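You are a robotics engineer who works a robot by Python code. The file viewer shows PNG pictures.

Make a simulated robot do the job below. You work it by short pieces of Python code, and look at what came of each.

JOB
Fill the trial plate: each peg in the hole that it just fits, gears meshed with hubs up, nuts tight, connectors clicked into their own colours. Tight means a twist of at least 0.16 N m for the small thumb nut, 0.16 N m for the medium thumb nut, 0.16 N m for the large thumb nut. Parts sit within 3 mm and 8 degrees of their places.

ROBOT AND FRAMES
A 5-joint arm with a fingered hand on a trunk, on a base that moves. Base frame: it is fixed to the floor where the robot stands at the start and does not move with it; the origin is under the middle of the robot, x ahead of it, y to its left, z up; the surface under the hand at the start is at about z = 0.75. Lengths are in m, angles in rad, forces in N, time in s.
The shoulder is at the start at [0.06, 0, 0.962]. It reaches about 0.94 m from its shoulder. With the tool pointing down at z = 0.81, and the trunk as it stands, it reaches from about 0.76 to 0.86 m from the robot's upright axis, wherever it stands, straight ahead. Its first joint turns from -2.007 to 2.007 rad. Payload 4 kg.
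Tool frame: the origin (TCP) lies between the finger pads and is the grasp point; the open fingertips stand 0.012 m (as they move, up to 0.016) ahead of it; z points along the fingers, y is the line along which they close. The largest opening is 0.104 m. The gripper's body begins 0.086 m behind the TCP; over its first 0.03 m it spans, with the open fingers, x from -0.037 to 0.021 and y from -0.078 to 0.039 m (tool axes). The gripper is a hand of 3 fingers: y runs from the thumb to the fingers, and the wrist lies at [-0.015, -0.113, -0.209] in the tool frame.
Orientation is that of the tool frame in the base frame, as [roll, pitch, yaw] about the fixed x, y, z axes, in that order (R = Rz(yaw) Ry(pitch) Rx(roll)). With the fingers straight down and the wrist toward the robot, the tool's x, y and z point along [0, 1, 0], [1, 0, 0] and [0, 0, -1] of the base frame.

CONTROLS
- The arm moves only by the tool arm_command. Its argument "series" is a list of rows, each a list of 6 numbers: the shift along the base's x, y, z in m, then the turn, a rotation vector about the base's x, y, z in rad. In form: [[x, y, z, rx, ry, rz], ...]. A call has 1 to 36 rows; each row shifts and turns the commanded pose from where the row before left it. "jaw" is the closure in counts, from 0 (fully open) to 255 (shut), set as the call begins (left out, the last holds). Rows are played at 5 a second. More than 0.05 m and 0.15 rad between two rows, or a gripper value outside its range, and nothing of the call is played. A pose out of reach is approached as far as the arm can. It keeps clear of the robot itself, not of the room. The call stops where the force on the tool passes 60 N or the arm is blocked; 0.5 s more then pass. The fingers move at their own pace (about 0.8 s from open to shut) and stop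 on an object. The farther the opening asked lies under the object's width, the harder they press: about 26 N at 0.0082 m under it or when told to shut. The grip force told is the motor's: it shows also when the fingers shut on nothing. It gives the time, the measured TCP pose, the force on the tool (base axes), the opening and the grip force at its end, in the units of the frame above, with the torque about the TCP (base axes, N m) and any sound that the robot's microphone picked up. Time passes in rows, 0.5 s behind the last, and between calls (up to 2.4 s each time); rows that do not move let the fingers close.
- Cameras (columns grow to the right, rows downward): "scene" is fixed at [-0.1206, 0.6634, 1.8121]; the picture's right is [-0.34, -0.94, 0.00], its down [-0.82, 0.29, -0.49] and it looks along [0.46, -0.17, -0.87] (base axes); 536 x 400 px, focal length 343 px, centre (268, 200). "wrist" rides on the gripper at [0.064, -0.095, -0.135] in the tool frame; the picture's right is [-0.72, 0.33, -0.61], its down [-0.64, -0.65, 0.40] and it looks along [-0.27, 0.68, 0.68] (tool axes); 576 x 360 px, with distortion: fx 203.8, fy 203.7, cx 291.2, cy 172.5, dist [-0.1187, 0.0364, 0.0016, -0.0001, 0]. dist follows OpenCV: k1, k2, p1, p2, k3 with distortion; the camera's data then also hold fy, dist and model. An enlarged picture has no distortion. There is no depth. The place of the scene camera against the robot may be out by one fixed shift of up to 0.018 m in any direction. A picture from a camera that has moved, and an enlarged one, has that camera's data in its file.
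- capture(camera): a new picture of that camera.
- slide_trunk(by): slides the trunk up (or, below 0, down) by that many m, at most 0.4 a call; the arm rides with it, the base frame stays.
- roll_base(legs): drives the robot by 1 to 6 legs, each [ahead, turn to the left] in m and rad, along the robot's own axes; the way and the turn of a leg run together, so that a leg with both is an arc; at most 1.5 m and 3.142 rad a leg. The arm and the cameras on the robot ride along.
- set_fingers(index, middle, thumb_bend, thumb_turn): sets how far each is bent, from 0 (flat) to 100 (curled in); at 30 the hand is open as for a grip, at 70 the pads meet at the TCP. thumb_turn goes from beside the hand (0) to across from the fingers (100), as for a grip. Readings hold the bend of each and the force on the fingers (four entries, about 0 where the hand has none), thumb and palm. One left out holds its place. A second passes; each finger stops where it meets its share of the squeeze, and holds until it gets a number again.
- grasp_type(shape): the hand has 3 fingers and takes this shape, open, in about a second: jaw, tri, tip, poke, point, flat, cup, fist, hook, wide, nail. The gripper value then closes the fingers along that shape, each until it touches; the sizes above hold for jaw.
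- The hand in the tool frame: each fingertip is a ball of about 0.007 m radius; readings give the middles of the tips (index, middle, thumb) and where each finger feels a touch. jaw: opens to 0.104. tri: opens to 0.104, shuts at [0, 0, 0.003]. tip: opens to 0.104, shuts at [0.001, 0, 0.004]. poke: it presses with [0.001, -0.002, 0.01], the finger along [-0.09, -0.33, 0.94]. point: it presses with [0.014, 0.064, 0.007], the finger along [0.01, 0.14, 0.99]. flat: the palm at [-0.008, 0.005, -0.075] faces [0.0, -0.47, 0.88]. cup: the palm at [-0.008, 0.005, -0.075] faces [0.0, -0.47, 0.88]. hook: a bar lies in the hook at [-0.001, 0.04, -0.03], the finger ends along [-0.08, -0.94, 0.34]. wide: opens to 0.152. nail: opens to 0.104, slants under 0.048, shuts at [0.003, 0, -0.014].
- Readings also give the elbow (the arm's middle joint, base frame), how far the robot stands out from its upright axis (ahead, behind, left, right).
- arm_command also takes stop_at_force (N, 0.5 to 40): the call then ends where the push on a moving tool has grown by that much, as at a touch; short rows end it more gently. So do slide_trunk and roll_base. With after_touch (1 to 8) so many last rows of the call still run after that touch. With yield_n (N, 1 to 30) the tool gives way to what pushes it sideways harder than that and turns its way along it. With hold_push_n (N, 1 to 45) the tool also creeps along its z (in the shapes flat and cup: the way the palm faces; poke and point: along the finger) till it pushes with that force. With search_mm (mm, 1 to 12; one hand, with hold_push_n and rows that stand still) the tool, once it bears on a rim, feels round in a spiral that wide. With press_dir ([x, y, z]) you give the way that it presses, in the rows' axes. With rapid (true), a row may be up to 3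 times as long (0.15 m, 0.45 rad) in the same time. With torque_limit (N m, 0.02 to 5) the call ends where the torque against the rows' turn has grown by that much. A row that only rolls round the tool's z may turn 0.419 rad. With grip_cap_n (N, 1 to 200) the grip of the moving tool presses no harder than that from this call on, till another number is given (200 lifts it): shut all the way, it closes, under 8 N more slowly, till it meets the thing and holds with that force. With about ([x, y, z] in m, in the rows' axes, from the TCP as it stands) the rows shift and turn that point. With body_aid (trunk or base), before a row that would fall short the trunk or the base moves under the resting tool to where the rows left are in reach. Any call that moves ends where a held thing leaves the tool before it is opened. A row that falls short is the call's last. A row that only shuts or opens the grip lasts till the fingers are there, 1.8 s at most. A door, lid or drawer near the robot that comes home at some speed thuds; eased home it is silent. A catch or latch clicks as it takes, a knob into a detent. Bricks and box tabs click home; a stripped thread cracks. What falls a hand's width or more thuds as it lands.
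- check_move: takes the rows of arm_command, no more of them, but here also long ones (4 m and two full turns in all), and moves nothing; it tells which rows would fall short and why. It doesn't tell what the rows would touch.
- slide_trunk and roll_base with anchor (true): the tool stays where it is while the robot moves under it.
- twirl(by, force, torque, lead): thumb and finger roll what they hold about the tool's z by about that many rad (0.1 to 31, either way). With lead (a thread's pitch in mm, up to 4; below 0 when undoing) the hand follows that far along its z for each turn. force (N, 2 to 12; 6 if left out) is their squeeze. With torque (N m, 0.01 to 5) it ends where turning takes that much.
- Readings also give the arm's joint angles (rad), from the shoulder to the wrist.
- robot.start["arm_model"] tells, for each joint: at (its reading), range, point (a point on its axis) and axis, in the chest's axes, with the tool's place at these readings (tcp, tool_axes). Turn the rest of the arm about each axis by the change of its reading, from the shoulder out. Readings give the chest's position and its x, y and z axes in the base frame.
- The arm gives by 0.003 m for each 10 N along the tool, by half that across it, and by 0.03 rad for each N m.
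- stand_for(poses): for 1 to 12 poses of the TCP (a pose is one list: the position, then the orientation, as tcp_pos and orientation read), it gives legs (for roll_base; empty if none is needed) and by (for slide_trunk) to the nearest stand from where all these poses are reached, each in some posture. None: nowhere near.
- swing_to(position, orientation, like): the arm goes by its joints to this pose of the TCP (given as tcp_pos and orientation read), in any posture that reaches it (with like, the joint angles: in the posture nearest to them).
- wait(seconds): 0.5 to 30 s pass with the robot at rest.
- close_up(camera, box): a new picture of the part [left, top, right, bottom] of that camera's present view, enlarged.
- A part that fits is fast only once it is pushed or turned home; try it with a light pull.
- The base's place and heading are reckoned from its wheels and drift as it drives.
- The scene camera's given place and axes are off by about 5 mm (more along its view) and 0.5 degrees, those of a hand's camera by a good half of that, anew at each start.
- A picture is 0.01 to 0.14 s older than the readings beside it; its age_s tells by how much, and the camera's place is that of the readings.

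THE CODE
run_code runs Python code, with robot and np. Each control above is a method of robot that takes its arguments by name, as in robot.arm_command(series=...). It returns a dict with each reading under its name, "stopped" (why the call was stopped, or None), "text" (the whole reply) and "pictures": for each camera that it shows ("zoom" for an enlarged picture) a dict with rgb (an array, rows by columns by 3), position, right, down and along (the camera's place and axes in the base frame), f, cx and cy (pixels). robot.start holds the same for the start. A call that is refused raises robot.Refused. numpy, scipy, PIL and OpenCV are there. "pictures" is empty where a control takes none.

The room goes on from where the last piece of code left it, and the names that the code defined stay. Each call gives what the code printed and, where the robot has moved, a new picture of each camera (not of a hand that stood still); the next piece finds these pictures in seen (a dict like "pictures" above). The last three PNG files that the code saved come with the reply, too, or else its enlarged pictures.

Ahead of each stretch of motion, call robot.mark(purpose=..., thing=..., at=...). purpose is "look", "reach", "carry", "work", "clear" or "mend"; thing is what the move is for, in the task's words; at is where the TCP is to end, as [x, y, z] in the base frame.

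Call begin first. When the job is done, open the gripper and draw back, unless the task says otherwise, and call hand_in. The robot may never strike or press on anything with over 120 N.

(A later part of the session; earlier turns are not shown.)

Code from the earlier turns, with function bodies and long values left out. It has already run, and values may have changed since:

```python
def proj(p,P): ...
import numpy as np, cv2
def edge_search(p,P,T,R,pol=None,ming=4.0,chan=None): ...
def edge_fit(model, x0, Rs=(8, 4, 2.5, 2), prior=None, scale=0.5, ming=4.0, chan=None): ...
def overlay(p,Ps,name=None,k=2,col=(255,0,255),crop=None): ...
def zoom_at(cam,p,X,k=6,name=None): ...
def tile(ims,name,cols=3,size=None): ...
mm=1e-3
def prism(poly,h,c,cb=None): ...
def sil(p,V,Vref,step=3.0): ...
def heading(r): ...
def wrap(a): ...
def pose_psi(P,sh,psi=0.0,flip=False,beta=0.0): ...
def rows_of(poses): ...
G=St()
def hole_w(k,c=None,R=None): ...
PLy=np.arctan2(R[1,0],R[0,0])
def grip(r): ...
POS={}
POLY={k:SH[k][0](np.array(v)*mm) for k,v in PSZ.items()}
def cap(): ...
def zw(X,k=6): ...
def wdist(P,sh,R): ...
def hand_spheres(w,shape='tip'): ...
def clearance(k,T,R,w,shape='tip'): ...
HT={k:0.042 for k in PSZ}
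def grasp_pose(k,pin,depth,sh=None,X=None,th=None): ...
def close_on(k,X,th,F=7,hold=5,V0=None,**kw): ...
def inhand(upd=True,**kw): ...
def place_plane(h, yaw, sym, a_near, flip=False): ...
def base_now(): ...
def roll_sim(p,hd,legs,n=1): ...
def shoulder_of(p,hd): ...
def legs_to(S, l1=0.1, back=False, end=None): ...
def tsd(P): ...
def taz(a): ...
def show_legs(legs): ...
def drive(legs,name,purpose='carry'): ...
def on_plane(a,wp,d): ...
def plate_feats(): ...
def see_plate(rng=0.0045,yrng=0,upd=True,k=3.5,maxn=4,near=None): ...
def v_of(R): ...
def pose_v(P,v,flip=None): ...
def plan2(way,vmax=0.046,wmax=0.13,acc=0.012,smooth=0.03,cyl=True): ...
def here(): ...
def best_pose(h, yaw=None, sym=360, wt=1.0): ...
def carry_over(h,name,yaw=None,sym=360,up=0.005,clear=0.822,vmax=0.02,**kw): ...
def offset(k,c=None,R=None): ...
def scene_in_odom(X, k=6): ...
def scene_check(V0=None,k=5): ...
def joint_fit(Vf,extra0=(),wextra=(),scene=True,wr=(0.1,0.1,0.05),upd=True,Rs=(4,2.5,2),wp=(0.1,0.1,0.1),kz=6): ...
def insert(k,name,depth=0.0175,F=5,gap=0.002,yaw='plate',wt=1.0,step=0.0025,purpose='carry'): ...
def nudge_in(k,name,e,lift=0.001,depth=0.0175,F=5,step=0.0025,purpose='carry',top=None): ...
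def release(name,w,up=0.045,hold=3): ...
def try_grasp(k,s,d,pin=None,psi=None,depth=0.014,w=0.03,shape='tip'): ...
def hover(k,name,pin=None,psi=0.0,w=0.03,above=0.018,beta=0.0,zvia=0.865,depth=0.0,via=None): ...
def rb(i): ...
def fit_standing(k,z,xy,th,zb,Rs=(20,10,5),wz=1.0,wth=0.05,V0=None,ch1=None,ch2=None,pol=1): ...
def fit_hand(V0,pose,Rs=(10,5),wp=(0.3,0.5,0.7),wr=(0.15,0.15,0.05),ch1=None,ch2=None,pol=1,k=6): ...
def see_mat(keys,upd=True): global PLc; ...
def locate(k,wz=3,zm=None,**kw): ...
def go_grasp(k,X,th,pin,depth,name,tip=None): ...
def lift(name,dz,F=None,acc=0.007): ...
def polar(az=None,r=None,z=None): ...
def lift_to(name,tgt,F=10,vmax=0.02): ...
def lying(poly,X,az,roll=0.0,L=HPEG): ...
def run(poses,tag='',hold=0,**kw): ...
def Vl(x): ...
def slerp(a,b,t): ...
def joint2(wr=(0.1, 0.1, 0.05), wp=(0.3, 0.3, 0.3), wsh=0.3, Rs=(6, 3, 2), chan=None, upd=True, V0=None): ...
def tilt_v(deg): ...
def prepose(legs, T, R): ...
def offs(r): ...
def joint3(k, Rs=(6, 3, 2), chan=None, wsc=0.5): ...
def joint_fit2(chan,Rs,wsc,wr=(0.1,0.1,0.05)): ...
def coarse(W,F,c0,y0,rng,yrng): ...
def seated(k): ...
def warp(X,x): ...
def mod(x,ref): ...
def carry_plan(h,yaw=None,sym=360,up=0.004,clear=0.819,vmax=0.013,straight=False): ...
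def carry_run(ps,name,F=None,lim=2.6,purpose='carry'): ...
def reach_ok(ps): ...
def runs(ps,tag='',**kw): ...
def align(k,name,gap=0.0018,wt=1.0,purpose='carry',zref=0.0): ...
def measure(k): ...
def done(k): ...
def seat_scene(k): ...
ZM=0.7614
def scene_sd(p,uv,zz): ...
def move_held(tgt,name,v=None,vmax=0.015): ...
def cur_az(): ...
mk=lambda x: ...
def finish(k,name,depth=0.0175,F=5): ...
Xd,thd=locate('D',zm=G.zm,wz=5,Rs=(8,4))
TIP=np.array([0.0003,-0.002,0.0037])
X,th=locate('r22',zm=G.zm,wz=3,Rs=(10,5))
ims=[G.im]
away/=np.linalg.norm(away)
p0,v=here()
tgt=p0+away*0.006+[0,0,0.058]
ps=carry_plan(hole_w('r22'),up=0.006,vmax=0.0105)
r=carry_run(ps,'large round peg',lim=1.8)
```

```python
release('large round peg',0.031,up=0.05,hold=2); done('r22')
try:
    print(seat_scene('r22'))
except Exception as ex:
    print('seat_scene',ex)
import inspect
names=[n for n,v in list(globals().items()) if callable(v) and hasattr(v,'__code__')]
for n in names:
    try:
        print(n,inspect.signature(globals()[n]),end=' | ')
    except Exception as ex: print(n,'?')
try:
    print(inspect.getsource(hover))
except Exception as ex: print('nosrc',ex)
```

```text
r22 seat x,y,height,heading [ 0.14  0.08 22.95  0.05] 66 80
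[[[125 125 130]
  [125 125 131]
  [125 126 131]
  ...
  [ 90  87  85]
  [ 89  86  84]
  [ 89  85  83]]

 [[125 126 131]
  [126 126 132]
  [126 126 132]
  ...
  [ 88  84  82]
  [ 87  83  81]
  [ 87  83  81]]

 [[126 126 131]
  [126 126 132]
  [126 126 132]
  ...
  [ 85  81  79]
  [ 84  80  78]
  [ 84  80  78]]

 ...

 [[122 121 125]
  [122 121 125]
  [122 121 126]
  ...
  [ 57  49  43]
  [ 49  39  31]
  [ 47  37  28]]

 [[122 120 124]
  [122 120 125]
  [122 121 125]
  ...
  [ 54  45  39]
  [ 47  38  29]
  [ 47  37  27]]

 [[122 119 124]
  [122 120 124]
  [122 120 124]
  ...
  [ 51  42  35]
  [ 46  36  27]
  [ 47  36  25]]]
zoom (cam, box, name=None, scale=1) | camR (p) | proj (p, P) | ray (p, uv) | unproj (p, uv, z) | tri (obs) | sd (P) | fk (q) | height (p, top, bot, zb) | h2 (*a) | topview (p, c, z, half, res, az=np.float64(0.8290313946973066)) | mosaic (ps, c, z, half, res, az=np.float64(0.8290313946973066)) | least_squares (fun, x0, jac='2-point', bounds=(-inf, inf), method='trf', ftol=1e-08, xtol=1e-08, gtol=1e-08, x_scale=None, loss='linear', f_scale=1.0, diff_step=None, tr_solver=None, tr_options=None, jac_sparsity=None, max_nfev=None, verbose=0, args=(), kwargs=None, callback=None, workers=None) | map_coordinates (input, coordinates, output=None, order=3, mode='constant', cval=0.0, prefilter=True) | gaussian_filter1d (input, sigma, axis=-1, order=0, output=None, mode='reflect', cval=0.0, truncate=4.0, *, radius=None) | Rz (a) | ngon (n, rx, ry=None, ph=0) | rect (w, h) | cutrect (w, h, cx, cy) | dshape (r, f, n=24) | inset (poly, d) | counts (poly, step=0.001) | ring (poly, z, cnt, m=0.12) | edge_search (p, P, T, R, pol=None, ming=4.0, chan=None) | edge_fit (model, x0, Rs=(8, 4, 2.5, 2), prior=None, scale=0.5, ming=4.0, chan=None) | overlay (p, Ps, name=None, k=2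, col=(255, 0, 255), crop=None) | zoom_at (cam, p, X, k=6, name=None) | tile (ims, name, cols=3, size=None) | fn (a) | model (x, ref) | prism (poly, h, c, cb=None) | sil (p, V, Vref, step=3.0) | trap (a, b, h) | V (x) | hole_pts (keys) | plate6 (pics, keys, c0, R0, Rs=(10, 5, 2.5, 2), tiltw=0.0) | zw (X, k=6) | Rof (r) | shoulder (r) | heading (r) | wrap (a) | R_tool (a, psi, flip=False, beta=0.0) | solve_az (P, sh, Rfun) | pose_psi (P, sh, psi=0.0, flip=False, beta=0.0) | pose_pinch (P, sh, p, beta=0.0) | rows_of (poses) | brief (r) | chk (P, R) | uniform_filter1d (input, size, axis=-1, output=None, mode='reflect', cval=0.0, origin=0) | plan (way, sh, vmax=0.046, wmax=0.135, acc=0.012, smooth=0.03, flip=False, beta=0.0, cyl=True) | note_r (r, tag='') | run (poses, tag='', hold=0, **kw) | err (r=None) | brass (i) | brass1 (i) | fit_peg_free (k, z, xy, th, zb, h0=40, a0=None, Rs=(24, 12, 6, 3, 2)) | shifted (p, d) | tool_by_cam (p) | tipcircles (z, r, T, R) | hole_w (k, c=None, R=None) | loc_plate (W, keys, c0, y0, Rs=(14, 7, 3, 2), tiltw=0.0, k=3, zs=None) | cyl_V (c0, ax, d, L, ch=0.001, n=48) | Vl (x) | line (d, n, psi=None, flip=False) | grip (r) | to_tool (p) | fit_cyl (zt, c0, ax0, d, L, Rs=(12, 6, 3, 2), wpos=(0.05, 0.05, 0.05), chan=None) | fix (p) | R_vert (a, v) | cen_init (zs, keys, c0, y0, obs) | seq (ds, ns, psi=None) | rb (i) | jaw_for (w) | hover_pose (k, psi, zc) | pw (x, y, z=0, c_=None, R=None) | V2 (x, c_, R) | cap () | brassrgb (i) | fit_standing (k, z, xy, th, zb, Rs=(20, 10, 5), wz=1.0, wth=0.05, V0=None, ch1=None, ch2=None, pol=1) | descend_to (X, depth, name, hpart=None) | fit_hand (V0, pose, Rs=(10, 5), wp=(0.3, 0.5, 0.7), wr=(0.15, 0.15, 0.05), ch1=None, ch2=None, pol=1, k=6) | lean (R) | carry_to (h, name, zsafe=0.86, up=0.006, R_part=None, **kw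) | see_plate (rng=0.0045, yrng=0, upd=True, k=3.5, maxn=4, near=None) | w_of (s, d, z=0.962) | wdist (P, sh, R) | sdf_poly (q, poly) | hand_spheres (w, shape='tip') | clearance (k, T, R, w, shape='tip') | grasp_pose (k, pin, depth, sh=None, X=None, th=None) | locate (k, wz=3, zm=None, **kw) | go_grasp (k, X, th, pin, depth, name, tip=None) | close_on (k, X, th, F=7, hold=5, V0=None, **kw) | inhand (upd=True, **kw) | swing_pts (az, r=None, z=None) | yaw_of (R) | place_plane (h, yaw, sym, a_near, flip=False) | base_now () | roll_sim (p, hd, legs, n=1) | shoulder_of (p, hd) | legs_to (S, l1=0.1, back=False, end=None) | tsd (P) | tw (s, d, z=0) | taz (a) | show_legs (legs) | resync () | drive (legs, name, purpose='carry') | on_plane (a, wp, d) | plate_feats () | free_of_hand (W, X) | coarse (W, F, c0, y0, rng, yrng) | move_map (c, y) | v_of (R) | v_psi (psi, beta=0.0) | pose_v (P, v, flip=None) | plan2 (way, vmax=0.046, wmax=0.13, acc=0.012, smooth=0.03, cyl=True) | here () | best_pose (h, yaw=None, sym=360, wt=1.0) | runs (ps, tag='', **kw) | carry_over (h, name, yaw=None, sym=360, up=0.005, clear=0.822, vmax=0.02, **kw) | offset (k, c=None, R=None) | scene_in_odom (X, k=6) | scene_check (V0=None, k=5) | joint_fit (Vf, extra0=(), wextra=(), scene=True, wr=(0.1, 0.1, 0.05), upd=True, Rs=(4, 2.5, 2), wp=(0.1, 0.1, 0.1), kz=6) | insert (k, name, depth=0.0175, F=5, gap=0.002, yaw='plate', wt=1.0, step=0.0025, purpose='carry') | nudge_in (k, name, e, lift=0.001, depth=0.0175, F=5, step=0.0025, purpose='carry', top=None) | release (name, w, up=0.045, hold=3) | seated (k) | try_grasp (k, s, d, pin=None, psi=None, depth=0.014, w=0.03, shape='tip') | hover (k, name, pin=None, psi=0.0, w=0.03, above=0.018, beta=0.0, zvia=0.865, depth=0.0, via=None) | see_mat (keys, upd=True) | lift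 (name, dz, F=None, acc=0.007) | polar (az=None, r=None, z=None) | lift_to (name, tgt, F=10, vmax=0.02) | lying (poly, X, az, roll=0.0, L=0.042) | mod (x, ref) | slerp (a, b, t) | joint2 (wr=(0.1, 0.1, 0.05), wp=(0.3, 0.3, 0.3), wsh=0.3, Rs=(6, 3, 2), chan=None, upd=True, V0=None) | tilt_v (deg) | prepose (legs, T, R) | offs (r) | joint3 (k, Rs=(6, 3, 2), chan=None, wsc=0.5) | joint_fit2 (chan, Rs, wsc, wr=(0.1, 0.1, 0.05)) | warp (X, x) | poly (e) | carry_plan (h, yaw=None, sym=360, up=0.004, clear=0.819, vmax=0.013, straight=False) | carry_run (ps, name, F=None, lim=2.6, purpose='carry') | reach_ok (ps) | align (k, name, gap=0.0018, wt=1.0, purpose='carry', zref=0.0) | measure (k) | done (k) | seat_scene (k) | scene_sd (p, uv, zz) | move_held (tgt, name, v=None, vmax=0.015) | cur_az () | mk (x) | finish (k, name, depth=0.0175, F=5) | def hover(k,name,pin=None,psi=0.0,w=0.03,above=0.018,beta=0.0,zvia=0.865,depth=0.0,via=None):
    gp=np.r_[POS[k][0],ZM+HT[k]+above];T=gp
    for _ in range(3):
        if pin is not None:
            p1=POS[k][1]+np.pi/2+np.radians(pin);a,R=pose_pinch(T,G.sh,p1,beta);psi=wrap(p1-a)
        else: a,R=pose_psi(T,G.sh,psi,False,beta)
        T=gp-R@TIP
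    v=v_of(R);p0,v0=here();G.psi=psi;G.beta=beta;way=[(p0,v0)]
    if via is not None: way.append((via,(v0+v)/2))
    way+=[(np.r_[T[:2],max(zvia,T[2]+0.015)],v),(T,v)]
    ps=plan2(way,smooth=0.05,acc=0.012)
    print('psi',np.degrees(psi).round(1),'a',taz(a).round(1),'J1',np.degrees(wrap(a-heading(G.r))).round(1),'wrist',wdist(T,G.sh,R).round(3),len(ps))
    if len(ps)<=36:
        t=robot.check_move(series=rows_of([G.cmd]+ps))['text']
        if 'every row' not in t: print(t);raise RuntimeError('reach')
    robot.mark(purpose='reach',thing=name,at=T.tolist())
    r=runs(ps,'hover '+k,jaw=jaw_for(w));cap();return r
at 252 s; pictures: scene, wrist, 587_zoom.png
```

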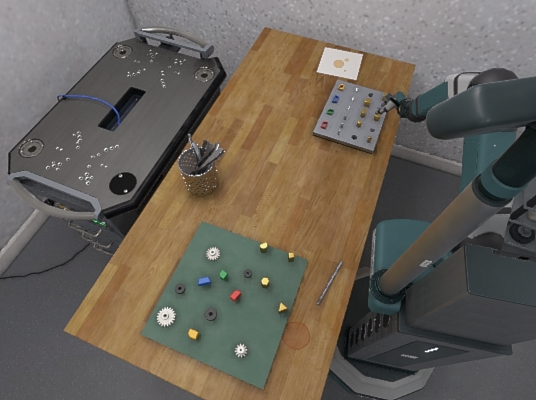

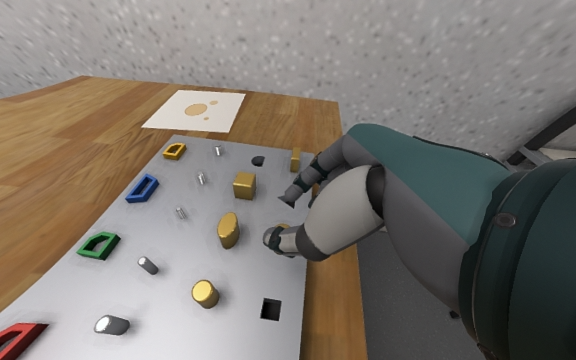

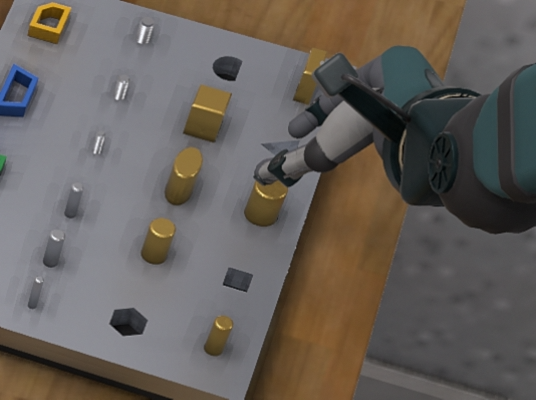

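```python
import dis
print(tsd(G.sh),taz(heading(G.r)),G.cmd[0],tsd(G.cmd[0]))
s0,d0=tsd(G.sh)[0]
for pin in(0,60,120,180,240,300):
    T,R,psi,a=grasp_pose('hex',pin,0.015)
    print(pin,np.degrees(psi).round(1),taz(a).round(1),np.degrees(wrap(a-heading(G.r))).round(1),wdist(T,G.sh,R).round(3),clearance('hex',T,R,0.03) if abs(psi)<0.9 else '')
print({k:(np.ptp(POLY[k],axis=0)/mm).round(1) for k in POLY})
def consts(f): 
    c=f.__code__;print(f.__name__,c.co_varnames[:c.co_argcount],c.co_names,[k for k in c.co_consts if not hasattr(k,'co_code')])
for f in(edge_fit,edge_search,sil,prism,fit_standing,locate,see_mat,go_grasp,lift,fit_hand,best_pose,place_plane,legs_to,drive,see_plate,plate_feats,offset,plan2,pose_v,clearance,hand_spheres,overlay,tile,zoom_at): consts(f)
```

```text
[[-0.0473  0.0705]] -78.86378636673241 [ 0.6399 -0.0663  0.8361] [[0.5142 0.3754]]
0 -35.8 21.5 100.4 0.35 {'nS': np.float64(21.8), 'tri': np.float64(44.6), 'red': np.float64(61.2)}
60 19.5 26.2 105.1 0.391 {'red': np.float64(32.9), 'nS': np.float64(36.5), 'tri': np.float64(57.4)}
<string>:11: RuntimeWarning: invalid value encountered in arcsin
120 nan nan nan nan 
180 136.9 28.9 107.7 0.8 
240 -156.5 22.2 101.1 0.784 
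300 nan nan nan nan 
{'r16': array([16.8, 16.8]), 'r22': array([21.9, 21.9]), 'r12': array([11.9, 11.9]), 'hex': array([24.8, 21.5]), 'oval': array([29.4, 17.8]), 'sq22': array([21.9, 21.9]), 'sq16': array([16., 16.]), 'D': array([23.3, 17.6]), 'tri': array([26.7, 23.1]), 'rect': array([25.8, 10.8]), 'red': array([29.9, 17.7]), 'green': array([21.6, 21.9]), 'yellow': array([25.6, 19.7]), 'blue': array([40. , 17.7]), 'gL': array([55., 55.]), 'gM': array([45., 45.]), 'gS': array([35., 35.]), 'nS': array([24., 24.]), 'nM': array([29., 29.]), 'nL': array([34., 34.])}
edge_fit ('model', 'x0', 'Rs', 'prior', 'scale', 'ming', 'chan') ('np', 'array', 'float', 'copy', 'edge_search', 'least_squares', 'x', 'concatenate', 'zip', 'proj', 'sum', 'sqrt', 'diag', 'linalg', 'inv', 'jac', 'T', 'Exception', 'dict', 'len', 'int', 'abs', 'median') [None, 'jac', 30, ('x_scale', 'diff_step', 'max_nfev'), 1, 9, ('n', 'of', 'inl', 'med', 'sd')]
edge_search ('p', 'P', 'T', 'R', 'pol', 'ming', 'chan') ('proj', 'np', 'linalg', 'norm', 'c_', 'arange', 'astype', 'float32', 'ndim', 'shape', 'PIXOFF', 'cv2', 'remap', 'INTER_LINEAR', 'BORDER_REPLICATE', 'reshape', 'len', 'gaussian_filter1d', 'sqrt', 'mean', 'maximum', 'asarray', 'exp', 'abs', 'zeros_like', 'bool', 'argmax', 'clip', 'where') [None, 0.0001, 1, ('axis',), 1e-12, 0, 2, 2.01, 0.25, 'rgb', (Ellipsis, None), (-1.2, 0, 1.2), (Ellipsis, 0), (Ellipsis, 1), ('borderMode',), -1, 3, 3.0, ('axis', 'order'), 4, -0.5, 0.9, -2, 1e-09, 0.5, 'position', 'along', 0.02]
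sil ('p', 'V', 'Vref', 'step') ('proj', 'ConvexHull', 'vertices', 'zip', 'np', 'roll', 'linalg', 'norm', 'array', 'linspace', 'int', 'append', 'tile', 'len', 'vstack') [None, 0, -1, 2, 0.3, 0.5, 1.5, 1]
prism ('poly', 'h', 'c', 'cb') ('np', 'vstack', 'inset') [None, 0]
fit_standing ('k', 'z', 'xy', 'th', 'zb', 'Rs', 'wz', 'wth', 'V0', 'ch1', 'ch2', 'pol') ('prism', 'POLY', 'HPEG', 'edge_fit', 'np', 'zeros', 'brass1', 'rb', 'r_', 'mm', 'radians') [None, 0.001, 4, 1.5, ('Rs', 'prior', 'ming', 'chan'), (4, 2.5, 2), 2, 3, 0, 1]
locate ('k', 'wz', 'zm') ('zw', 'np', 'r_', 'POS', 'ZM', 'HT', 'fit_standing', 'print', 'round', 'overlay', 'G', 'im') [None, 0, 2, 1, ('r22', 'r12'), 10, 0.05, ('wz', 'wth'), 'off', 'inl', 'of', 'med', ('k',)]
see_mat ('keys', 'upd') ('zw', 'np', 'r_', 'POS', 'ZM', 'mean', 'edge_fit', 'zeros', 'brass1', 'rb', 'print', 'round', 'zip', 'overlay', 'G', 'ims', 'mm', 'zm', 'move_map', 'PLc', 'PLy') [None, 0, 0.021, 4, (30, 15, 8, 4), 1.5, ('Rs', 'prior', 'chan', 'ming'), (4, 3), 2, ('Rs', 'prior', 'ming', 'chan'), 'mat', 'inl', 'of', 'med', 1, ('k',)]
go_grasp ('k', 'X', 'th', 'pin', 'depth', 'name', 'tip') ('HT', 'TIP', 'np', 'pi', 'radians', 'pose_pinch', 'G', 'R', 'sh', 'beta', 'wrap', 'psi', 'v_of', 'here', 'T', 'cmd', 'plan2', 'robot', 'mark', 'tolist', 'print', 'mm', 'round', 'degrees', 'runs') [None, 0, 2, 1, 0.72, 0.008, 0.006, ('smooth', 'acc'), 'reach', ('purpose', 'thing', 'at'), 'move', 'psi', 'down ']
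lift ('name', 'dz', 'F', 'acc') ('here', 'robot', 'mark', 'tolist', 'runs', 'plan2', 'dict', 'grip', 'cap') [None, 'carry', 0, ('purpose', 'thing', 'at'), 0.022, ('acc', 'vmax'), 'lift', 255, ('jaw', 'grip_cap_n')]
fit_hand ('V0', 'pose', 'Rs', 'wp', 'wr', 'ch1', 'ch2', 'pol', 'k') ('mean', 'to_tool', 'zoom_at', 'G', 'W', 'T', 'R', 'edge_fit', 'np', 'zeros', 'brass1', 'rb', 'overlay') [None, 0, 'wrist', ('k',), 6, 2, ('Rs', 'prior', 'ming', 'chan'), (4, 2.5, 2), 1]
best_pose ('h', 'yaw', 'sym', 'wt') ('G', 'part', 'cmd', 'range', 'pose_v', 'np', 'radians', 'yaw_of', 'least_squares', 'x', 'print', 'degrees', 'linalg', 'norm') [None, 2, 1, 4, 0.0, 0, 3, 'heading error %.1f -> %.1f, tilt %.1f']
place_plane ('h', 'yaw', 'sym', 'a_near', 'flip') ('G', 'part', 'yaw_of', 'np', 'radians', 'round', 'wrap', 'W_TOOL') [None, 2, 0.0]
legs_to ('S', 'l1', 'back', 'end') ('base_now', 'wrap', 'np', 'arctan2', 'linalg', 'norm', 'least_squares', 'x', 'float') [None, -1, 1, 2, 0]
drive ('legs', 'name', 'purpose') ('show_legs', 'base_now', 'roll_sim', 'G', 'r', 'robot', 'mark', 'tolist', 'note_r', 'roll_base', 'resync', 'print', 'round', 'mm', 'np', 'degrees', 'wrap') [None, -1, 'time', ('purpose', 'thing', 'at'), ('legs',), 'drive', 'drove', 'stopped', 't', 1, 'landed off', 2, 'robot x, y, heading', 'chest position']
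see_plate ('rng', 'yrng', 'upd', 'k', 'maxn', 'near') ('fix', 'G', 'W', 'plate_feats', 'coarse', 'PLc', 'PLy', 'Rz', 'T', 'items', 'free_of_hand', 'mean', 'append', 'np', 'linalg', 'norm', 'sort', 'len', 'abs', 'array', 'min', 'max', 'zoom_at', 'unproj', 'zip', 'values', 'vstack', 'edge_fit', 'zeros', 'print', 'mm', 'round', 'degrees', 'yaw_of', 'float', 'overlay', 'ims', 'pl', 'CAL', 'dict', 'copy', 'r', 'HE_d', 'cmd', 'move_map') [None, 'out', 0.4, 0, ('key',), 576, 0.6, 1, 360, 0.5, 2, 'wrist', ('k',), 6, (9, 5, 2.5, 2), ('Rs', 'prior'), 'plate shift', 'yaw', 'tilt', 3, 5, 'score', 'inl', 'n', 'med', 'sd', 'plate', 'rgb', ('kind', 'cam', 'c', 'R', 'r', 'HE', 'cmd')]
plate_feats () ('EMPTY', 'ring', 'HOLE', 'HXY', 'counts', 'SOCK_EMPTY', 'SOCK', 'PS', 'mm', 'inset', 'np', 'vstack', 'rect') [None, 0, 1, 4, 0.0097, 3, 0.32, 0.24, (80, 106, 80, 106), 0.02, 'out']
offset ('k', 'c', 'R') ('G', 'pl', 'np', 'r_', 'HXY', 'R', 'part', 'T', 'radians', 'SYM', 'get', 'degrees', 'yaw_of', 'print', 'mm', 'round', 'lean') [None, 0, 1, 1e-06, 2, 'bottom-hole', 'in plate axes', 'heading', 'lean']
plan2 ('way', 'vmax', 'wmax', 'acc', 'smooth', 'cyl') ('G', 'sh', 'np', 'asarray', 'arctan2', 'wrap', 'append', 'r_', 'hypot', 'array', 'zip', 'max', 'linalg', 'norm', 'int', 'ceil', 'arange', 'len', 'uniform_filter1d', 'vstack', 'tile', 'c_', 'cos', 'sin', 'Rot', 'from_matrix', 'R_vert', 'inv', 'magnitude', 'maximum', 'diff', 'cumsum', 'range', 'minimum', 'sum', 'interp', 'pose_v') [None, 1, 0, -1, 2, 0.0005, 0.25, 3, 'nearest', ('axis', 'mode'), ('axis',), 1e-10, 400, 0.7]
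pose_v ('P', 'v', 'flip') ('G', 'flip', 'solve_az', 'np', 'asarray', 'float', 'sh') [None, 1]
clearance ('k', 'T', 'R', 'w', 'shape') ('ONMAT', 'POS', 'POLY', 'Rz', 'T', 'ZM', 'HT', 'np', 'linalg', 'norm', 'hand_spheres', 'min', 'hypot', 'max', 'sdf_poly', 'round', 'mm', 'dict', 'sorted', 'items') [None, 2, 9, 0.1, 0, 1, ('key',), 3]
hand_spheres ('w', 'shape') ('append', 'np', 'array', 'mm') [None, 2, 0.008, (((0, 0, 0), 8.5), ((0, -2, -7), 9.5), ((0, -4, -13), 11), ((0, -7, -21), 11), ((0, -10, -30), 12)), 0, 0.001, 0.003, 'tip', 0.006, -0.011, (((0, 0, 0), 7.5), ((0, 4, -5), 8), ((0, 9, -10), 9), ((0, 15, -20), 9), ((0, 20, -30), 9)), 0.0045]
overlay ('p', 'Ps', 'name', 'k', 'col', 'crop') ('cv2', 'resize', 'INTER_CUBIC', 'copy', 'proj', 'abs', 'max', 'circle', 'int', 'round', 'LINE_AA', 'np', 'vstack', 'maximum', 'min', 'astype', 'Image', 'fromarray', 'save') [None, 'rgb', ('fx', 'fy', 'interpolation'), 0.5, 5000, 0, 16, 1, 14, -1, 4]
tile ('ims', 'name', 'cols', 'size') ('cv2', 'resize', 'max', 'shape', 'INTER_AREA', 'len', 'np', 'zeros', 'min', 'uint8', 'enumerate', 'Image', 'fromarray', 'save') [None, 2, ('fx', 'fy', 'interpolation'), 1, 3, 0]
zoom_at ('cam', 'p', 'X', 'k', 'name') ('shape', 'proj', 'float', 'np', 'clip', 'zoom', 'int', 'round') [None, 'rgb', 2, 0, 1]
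at 252 s; pictures: none, as the robot has not moved
```

```python
G.ims2=[]
hover('hex','hex peg',pin=60,w=0.034)
see_mat(['hex','tri'])
X,th=locate('hex',zm=G.zm,wz=5,Rs=(8,4))
tile(list(G.ims)+[G.im],'a.png',3)
```

```text
psi 19.5 a 26.2 J1 105.1 wrist 0.389 26
would fall short: row 24, 25, 26 (row 24: the arm would meet the robot's body; short by 0.015 m and 0.035 rad; the last pose is in reach with the trunk moved by 0.15 m; with body_aid the robot looks for a place from which the rows are in reach)
fingertips at the last pose, as now bent (base frame): [[0.154, 0.592, 0.821], [0.151, 0.566, 0.873], [0.157, 0.548, 0.822]]
Traceback (most recent call last):
  File "code107", line 2, in <module>
    hover('hex','hex peg',pin=60,w=0.034)
    ~~~~~^^^^^^^^^^^^^^^^^^^^^^^^^^^^^^^^
  File "code63", line 16, in hover
    if 'every row' not in t: print(t);raise RuntimeError('reach')
                                      ^^^^^^^^^^^^^^^^^^^^^^^^^^^
RuntimeError: reach
at 252 s; pictures: scene, wrist
```

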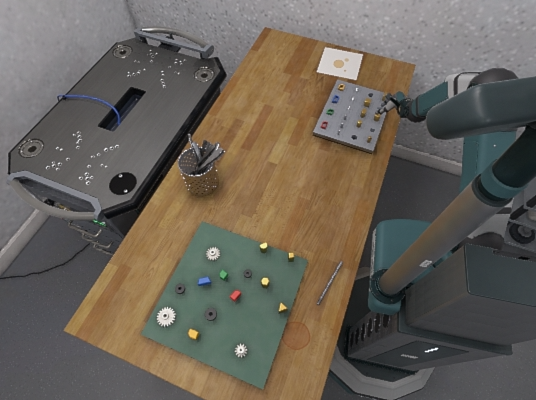

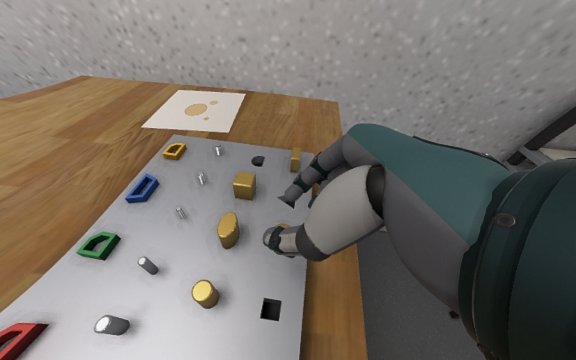

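```python
def chk_from(legs,k,pin=None,psi=None,depth=0.015,dz=(0.045,0.0)):
    p,hd=base_now();pe,he=roll_sim(p,hd,legs)[-1];sh=np.r_[shoulder_of(pe,he)[:2],G.sh[2]]
    if pin is not None: T,R,ps_,a=grasp_pose(k,pin,depth,sh)
    else:
        gp=np.r_[POS[k][0],ZM+HT[k]-depth];ps_=np.radians(psi);a,R=pose_psi(gp,sh,ps_);T=gp-R@TIP
    L=[prepose(legs,T+[0,0,z],R) for z in dz]
    t=robot.check_move(series=rows_of([G.cmd]+L))['text']
    print(legs,'sh',tsd(sh).round(3),'a',taz(a).round(1),'J1',np.degrees(wrap(a-he)).round(1),'psi',np.degrees(ps_).round(1),'wrist',wdist(T,sh,R).round(3),t.split('\n')[0][:150])
for turn in(0.1,0.2,0.3):
    chk_from([[0,turn]],'hex',pin=60)
chk_from([[0.1,0.3]],'hex',pin=60)
```

```text
[[0, 0.1]] sh [[-0.049  0.076]] a 26.4 J1 99.5 psi 19.3 wrist 0.386 would fall short: row 1, 2 (row 1: the arm can't take that pose from this posture; short by 0.722 m and 2.443 rad; another posture of the arm reaches 
[[0, 0.2]] sh [[-0.051  0.082]] a 26.4 J1 93.8 psi 19.3 wrist 0.38 would fall short: row 1 (row 1: the arm can't take that pose from this posture; short by 0.679 m and 2.356 rad; another posture of the arm reaches the
[[0, 0.3]] sh [[-0.053  0.087]] a 26.4 J1 88.1 psi 19.3 wrist 0.374 would fall short: row 1 (row 1: the arm can't take that pose from this posture; short by 0.621 m and 2.217 rad; another posture of the arm reaches the
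[[0.1, 0.3]] sh [[0.041 0.121]] a 36.6 J1 98.2 psi 9.2 wrist 0.401 would fall short: row 1 (row 1: the arm can't take that pose from this posture; short by 0.723 m and 2.234 rad; another posture of the arm reaches the
at 252 s; pictures: scene, wrist
```

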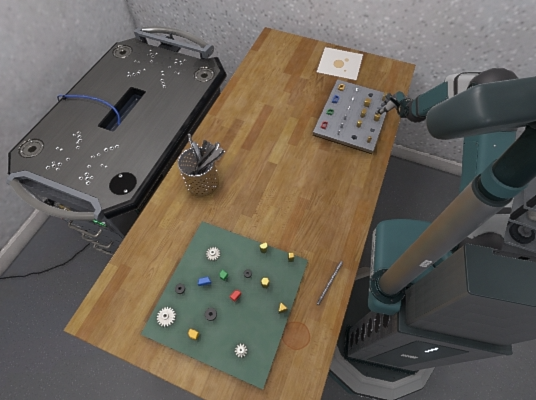

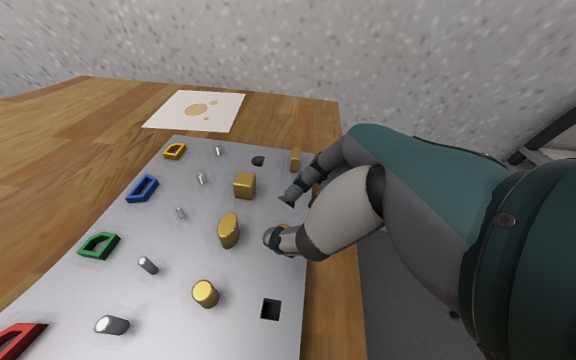

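```python
def chk_path(L,tag=''):
    way=[here()]+[(P,v_of(R)) for P,R in L]
    ps=plan2(way,vmax=0.07,wmax=0.14,acc=0.05,smooth=0.01)
    if len(ps)>36: ps=[ps[int(round(i))] for i in np.linspace(0,len(ps)-1,36)]
    t=robot.check_move(series=rows_of([G.cmd]+ps))['text'];print(tag,len(ps),t.split('\n')[0][:170]);return 'every row' in t
def chk_from(legs,k,pin=None,psi=None,depth=0.015,dz=(0.05,0.0)):
    p,hd=base_now();pe,he=roll_sim(p,hd,legs)[-1];sh=np.r_[shoulder_of(pe,he)[:2],G.sh[2]]
    if pin is not None: T,R,ps_,a=grasp_pose(k,pin,depth,sh)
    else:
        gp=np.r_[POS[k][0],ZM+HT[k]-depth];ps_=np.radians(psi);a,R=pose_psi(gp,sh,ps_);T=gp-R@TIP
    L=[prepose(legs,T+[0,0,z],R) for z in dz]
    print(legs,'sh',tsd(sh).round(3),'a',taz(a).round(1),'J1',np.degrees(wrap(a-he)).round(1),'psi',np.degrees(ps_).round(1),'wrist',wdist(T,sh,R).round(3));return chk_path(L)
for turn in(0.05,0.1,0.2,0.3):
    chk_from([[0,turn]],'hex',pin=60)
```

```text
[[0, 0.05]] sh [[-0.048  0.073]] a 26.3 J1 102.3 psi 19.4 wrist 0.388
 21 every row is in reach
[[0, 0.1]] sh [[-0.049  0.076]] a 26.4 J1 99.5 psi 19.3 wrist 0.386
 21 every row is in reach
[[0, 0.2]] sh [[-0.051  0.082]] a 26.4 J1 93.8 psi 19.3 wrist 0.38
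 20 every row is in reach
[[0, 0.3]] sh [[-0.053  0.087]] a 26.4 J1 88.1 psi 19.3 wrist 0.374
 19 every row is in reach
at 252 s; pictures: scene, wrist
```

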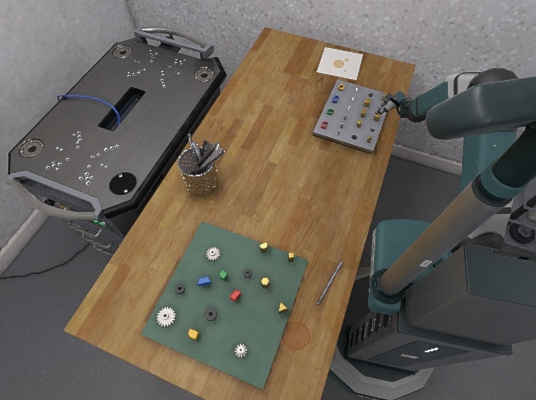

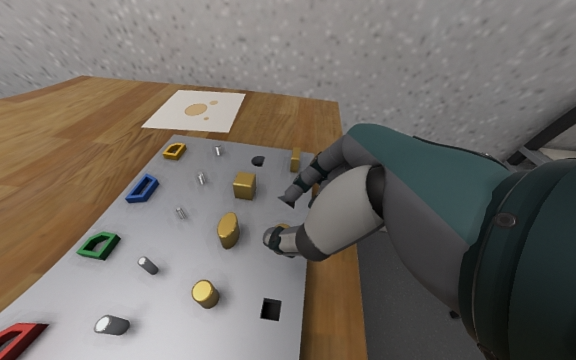

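```python
drive([[0,0.12]],'hex peg','reach')
hover('hex','hex peg',pin=60,w=0.034)
see_mat(['hex','tri'])
X,th=locate('hex',zm=G.zm,wz=5,Rs=(8,4))
tile(list(G.ims)+[G.im],'a.png',3)
```

```text
legs [[0.0, 0.12]] axis s -0.11 -0.11 d 0.06 0.06 end [-0.106  0.059] heading -72.0
 hand [[0.49, 0.41], [0.47, 0.45]]
drove None t 1.0 landed off [0. 0.] 0.05 [-0.0336, 0.1067, -0.412] [-0.0339, 0.1101, 1.0418]
psi 19.3 a 26.4 J1 98.3 wrist 0.382 25
mat [-1.64  1.7   1.12  0.39] 242 317 0.56
hex off [-0.25  0.06  0.23  1.33] 168 176 0.25
at 259 s; pictures: scene, wrist, a.png
```

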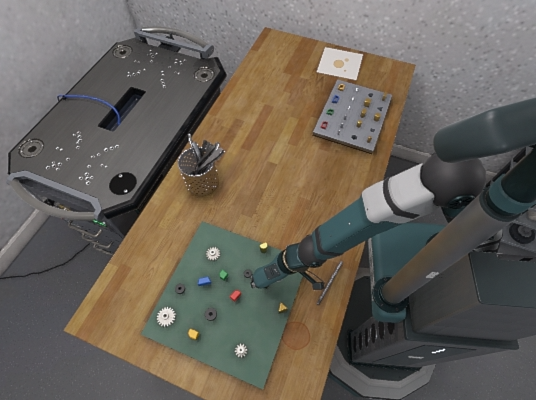

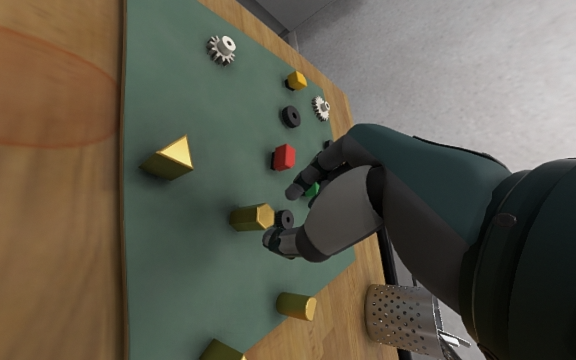

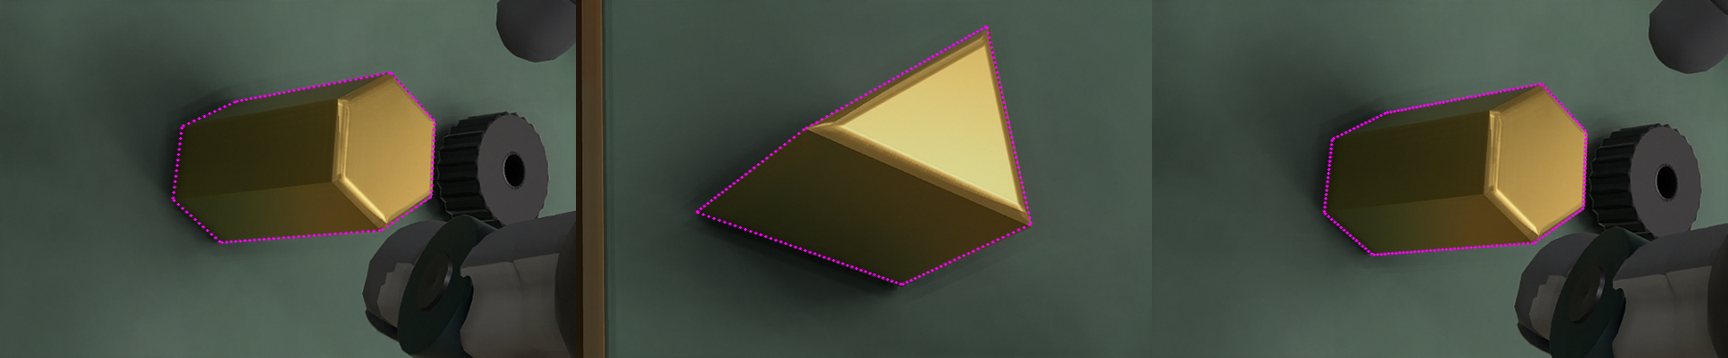

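```python
VIEWS={}
def keep(tag,keys,k=6):
    out=[]
    for q in keys:
        X_=np.r_[POS[q][0],G.zm+HT[q]/2];u=proj(G.W,X_)[0]
        if 5<u[0]<571 and 5<u[1]<355:
            z=zw(X_,k);VIEWS.setdefault(q,[]).append(dict(z=z,pos=(POS[q][0].copy(),float(POS[q][1])),zm=G.zm,tag=tag));out.append(z['rgb'])
    return out
KK=keep('hexhover',['red','yellow','gS','nL','gL','D'])
go_grasp('hex',X,th,60,0.015,'hex peg')
close_on('hex',X,th,F=7,hold=3)
tile(KK+[G.im],'a.png',3)
```

```text
move [ -1.5  -0.  -33.1] psi 20.3
w 0.0153 F 7.2 tips [[0.9, 13.3, 3.7], [-8.4, -4.8, -54.2], [-0.3, -19.3, 3.5]] touch [[0.1, 7.5, 3.4], None, [0.4, -12.4, 3.3]] ff [7.2, 0.1, 0.1, 0.1, 7.1, 0.1] f [-0.05, -0.06, 0.08] tq [-0.03, -0.01, 0.03]
inhand d [-0.66 -1.05  0.04  0.15 -0.6  -0.05] o [ 7.25 -3.   27.54] lean [-0.5  0.4] yaw -54.7 138 205 0.15
at 262 s; pictures: scene, wrist, a.png
```

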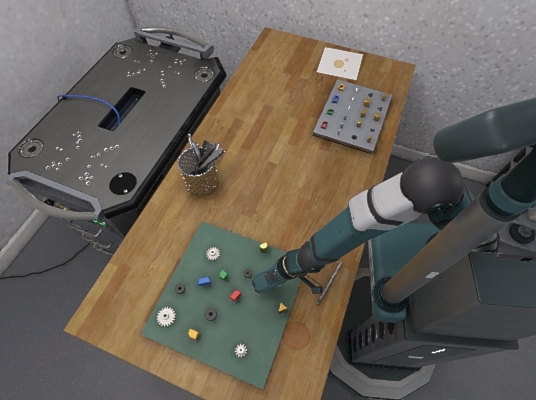

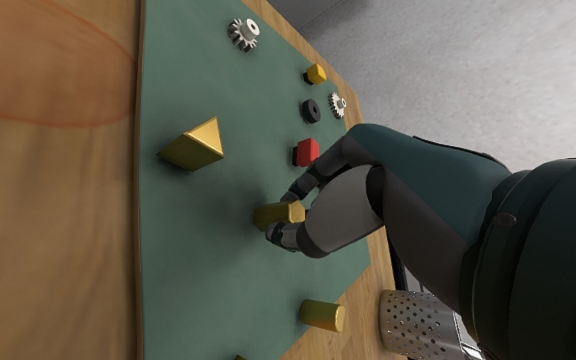

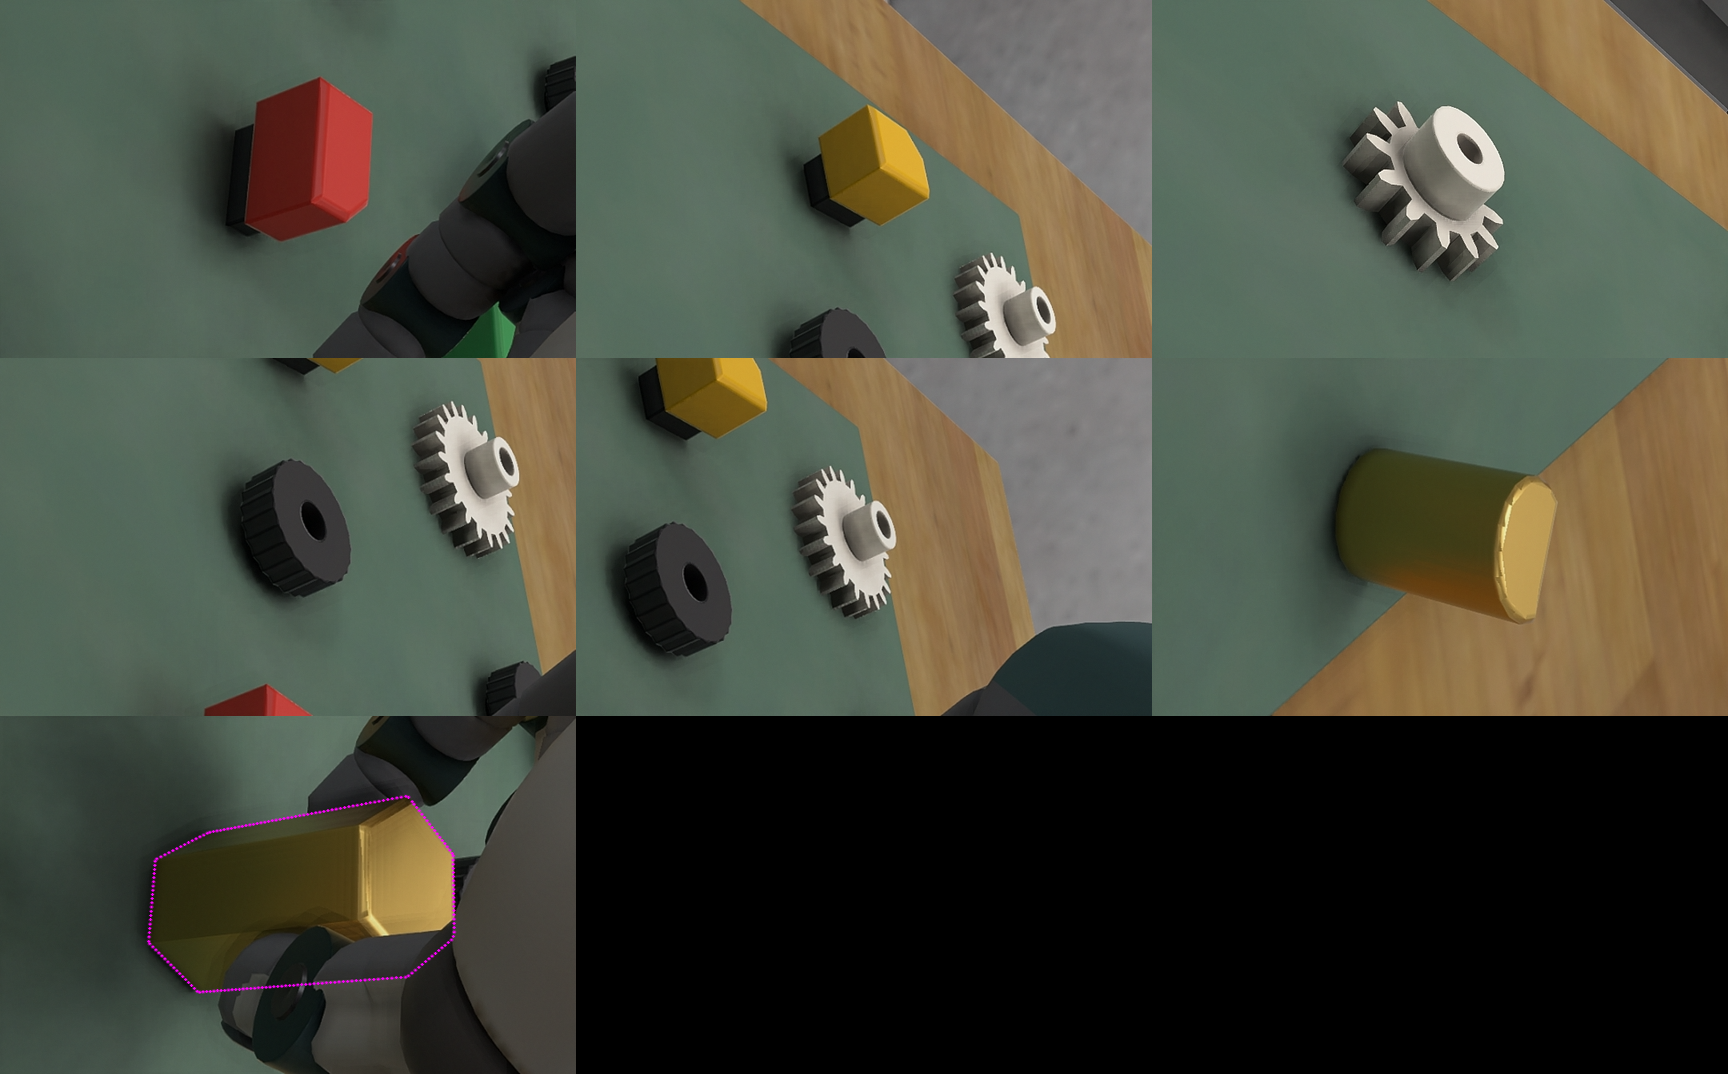

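```python
lift('hex peg',0.058,F=12); inhand(); print(offs(G.r))
a,wp,T,R=place_plane(hole_w('hex'),PLy,60,cur_az()-np.radians(46))
print('a',taz(a),'hole',tsd(hole_w('hex')))
for d in(0.06,0.04,0.02,0.0):
    S,t=on_plane(a,wp,d);print(d,tsd(S).round(3),round(t,3),wdist(T,np.r_[S[:2],G.sh[2]],R).round(3))
S,t=on_plane(a,wp,0.03)
for l1 in(0.0,0.05,0.1):
    legs=legs_to(S,l1);show_legs(legs)
```

```text
w 0.0147 F 11.9 tips [[-0.1, 12.1, 3.3], [-7.6, -3.2, -58.2], [-0.3, -19.3, 3.5]] touch [[0.0, 8.1, 4.0], None, [-0.3, -14.1, 2.9]] ff [11.7, 0.0, 0.0, 0.0, 11.8, 0.0] f [0.5, 0.3, -1.2] tq [0.01, 0.02, -0.02]
inhand d [-0.06 -0.33  0.06 -0.38 -0.5  -0.6 ] o [ 7.21 -3.55 27.59] lean [-0.5  1.1] yaw -55.4 141 205 0.07
[[0.1, -4.0, 0.7], [0.0, 5.2, -0.6]]
a -19.043705505461542 hole [[0.3906 0.4345]]
0.06 [[0.258 0.06 ]] 0.275 0.277
0.04 [[0.252 0.04 ]] 0.296 0.298
0.02 [[0.245 0.02 ]] 0.318 0.319
0.0 [[0.238 0.   ]] 0.339 0.341
legs [[0.0, -0.395], [0.293, 0.0]] axis s -0.1 0.19 d 0.03 0.06 end [0.188 0.035] heading -94.7
 hand [[-0.18, 0.55], [-0.08, 0.55], [0.07, 0.54], [0.22, 0.53]]
legs [[0.05, -0.425], [0.245, 0.0]] axis s -0.1 0.19 d 0.04 0.06 end [0.188 0.037] heading -96.4
 hand [[-0.14, 0.56], [-0.01, 0.56], [0.11, 0.54], [0.23, 0.53]]
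legs [[0.1, -0.459], [0.196, 0.0]] axis s -0.09 0.19 d 0.04 0.07 end [0.189 0.039] heading -98.3
 hand [[-0.11, 0.56], [0.05, 0.56], [0.15, 0.55], [0.25, 0.53]]
at 264 s; pictures: scene, wrist, 622_zoom.png
```

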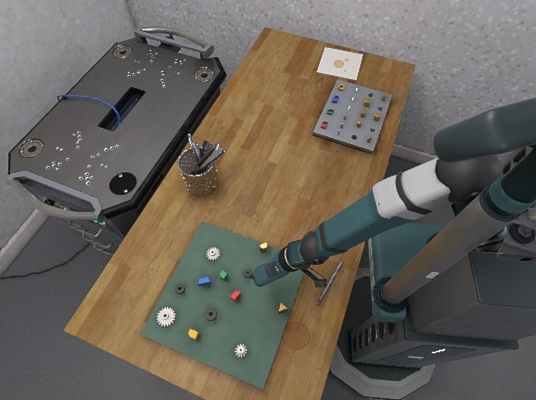

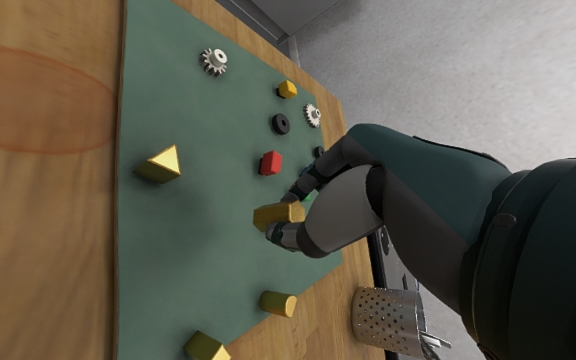

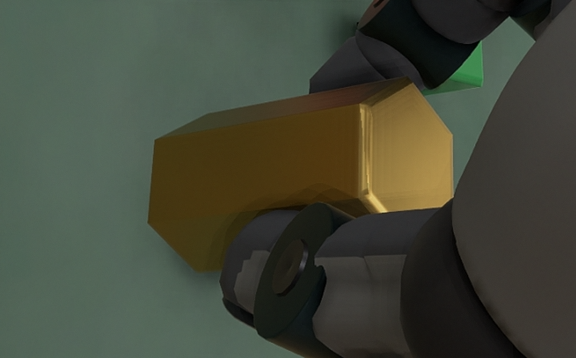

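```python
S,t=on_plane(a,wp,0.025);legs=legs_to(S,0.07)
ok=chk_path([prepose(legs,T+[0,0,z],R) for z in(0.045,-0.017)])
if ok:
    drive(legs,'hex peg');cap();print(offs(G.r))
    G.ims2=[];ps=carry_plan(hole_w('hex'),PLy,60,up=0.006,vmax=0.015);carry_run(ps,'hex peg')
    see_plate(rng=0.009,yrng=0.7);I=list(G.ims);measure('hex');tile(I+G.ims,'a.png',3)
```

```text
5 every row is in reach
legs [[0.07, -0.454], [0.224, 0.0]] axis s -0.1 0.19 d 0.03 0.07 end [0.187 0.033] heading -98.0
 hand [[-0.13, 0.56], [0.02, 0.56], [0.13, 0.54], [0.24, 0.53]]
drove None t 3.1 landed off [-0.3  2.5] 0.32 [0.1659, -0.1006, -0.858] [0.1661, -0.0996, 1.0419]
[[-0.3, -5.0, 0.3], [-0.1, 6.0, -0.2]]
heading error -0.3 -> 0.1, tilt 0.2
18 rows
[[-0.1, -3.7, 0.6], [0.7, 5.9, -0.9]] 11.4
plate shift [ 0.6 -1.8 -1. ] yaw 0.05 tilt [-0.01  0.01] score 0.97 835 858 0.1 sd [0.05 0.03 0.04]
inhand d [-0.29  0.07  0.66 -0.24  0.27  0.35] o [ 7.05 -3.44 28.22] lean [0.1 0.2] yaw -101.6 138 205 0.15
bottom-hole [-1.12 -0.29  3.97] in plate axes [-0.65 -0.97  3.97] heading 0.1 lean [-0.   0.2]
joint [ 0.15  0.01 -0.13  0.12  0.03 -0.01  0.16] 293 360 0.17 sd [0.11 0.03 0.1  0.31 0.12 0.32 0.19]
bottom-hole [-0.93 -0.28  3.84] in plate axes [-0.51 -0.83  3.84] heading 0.1 lean [-0.1  0.1]
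at 271 s; pictures: scene, wrist, a.png
```

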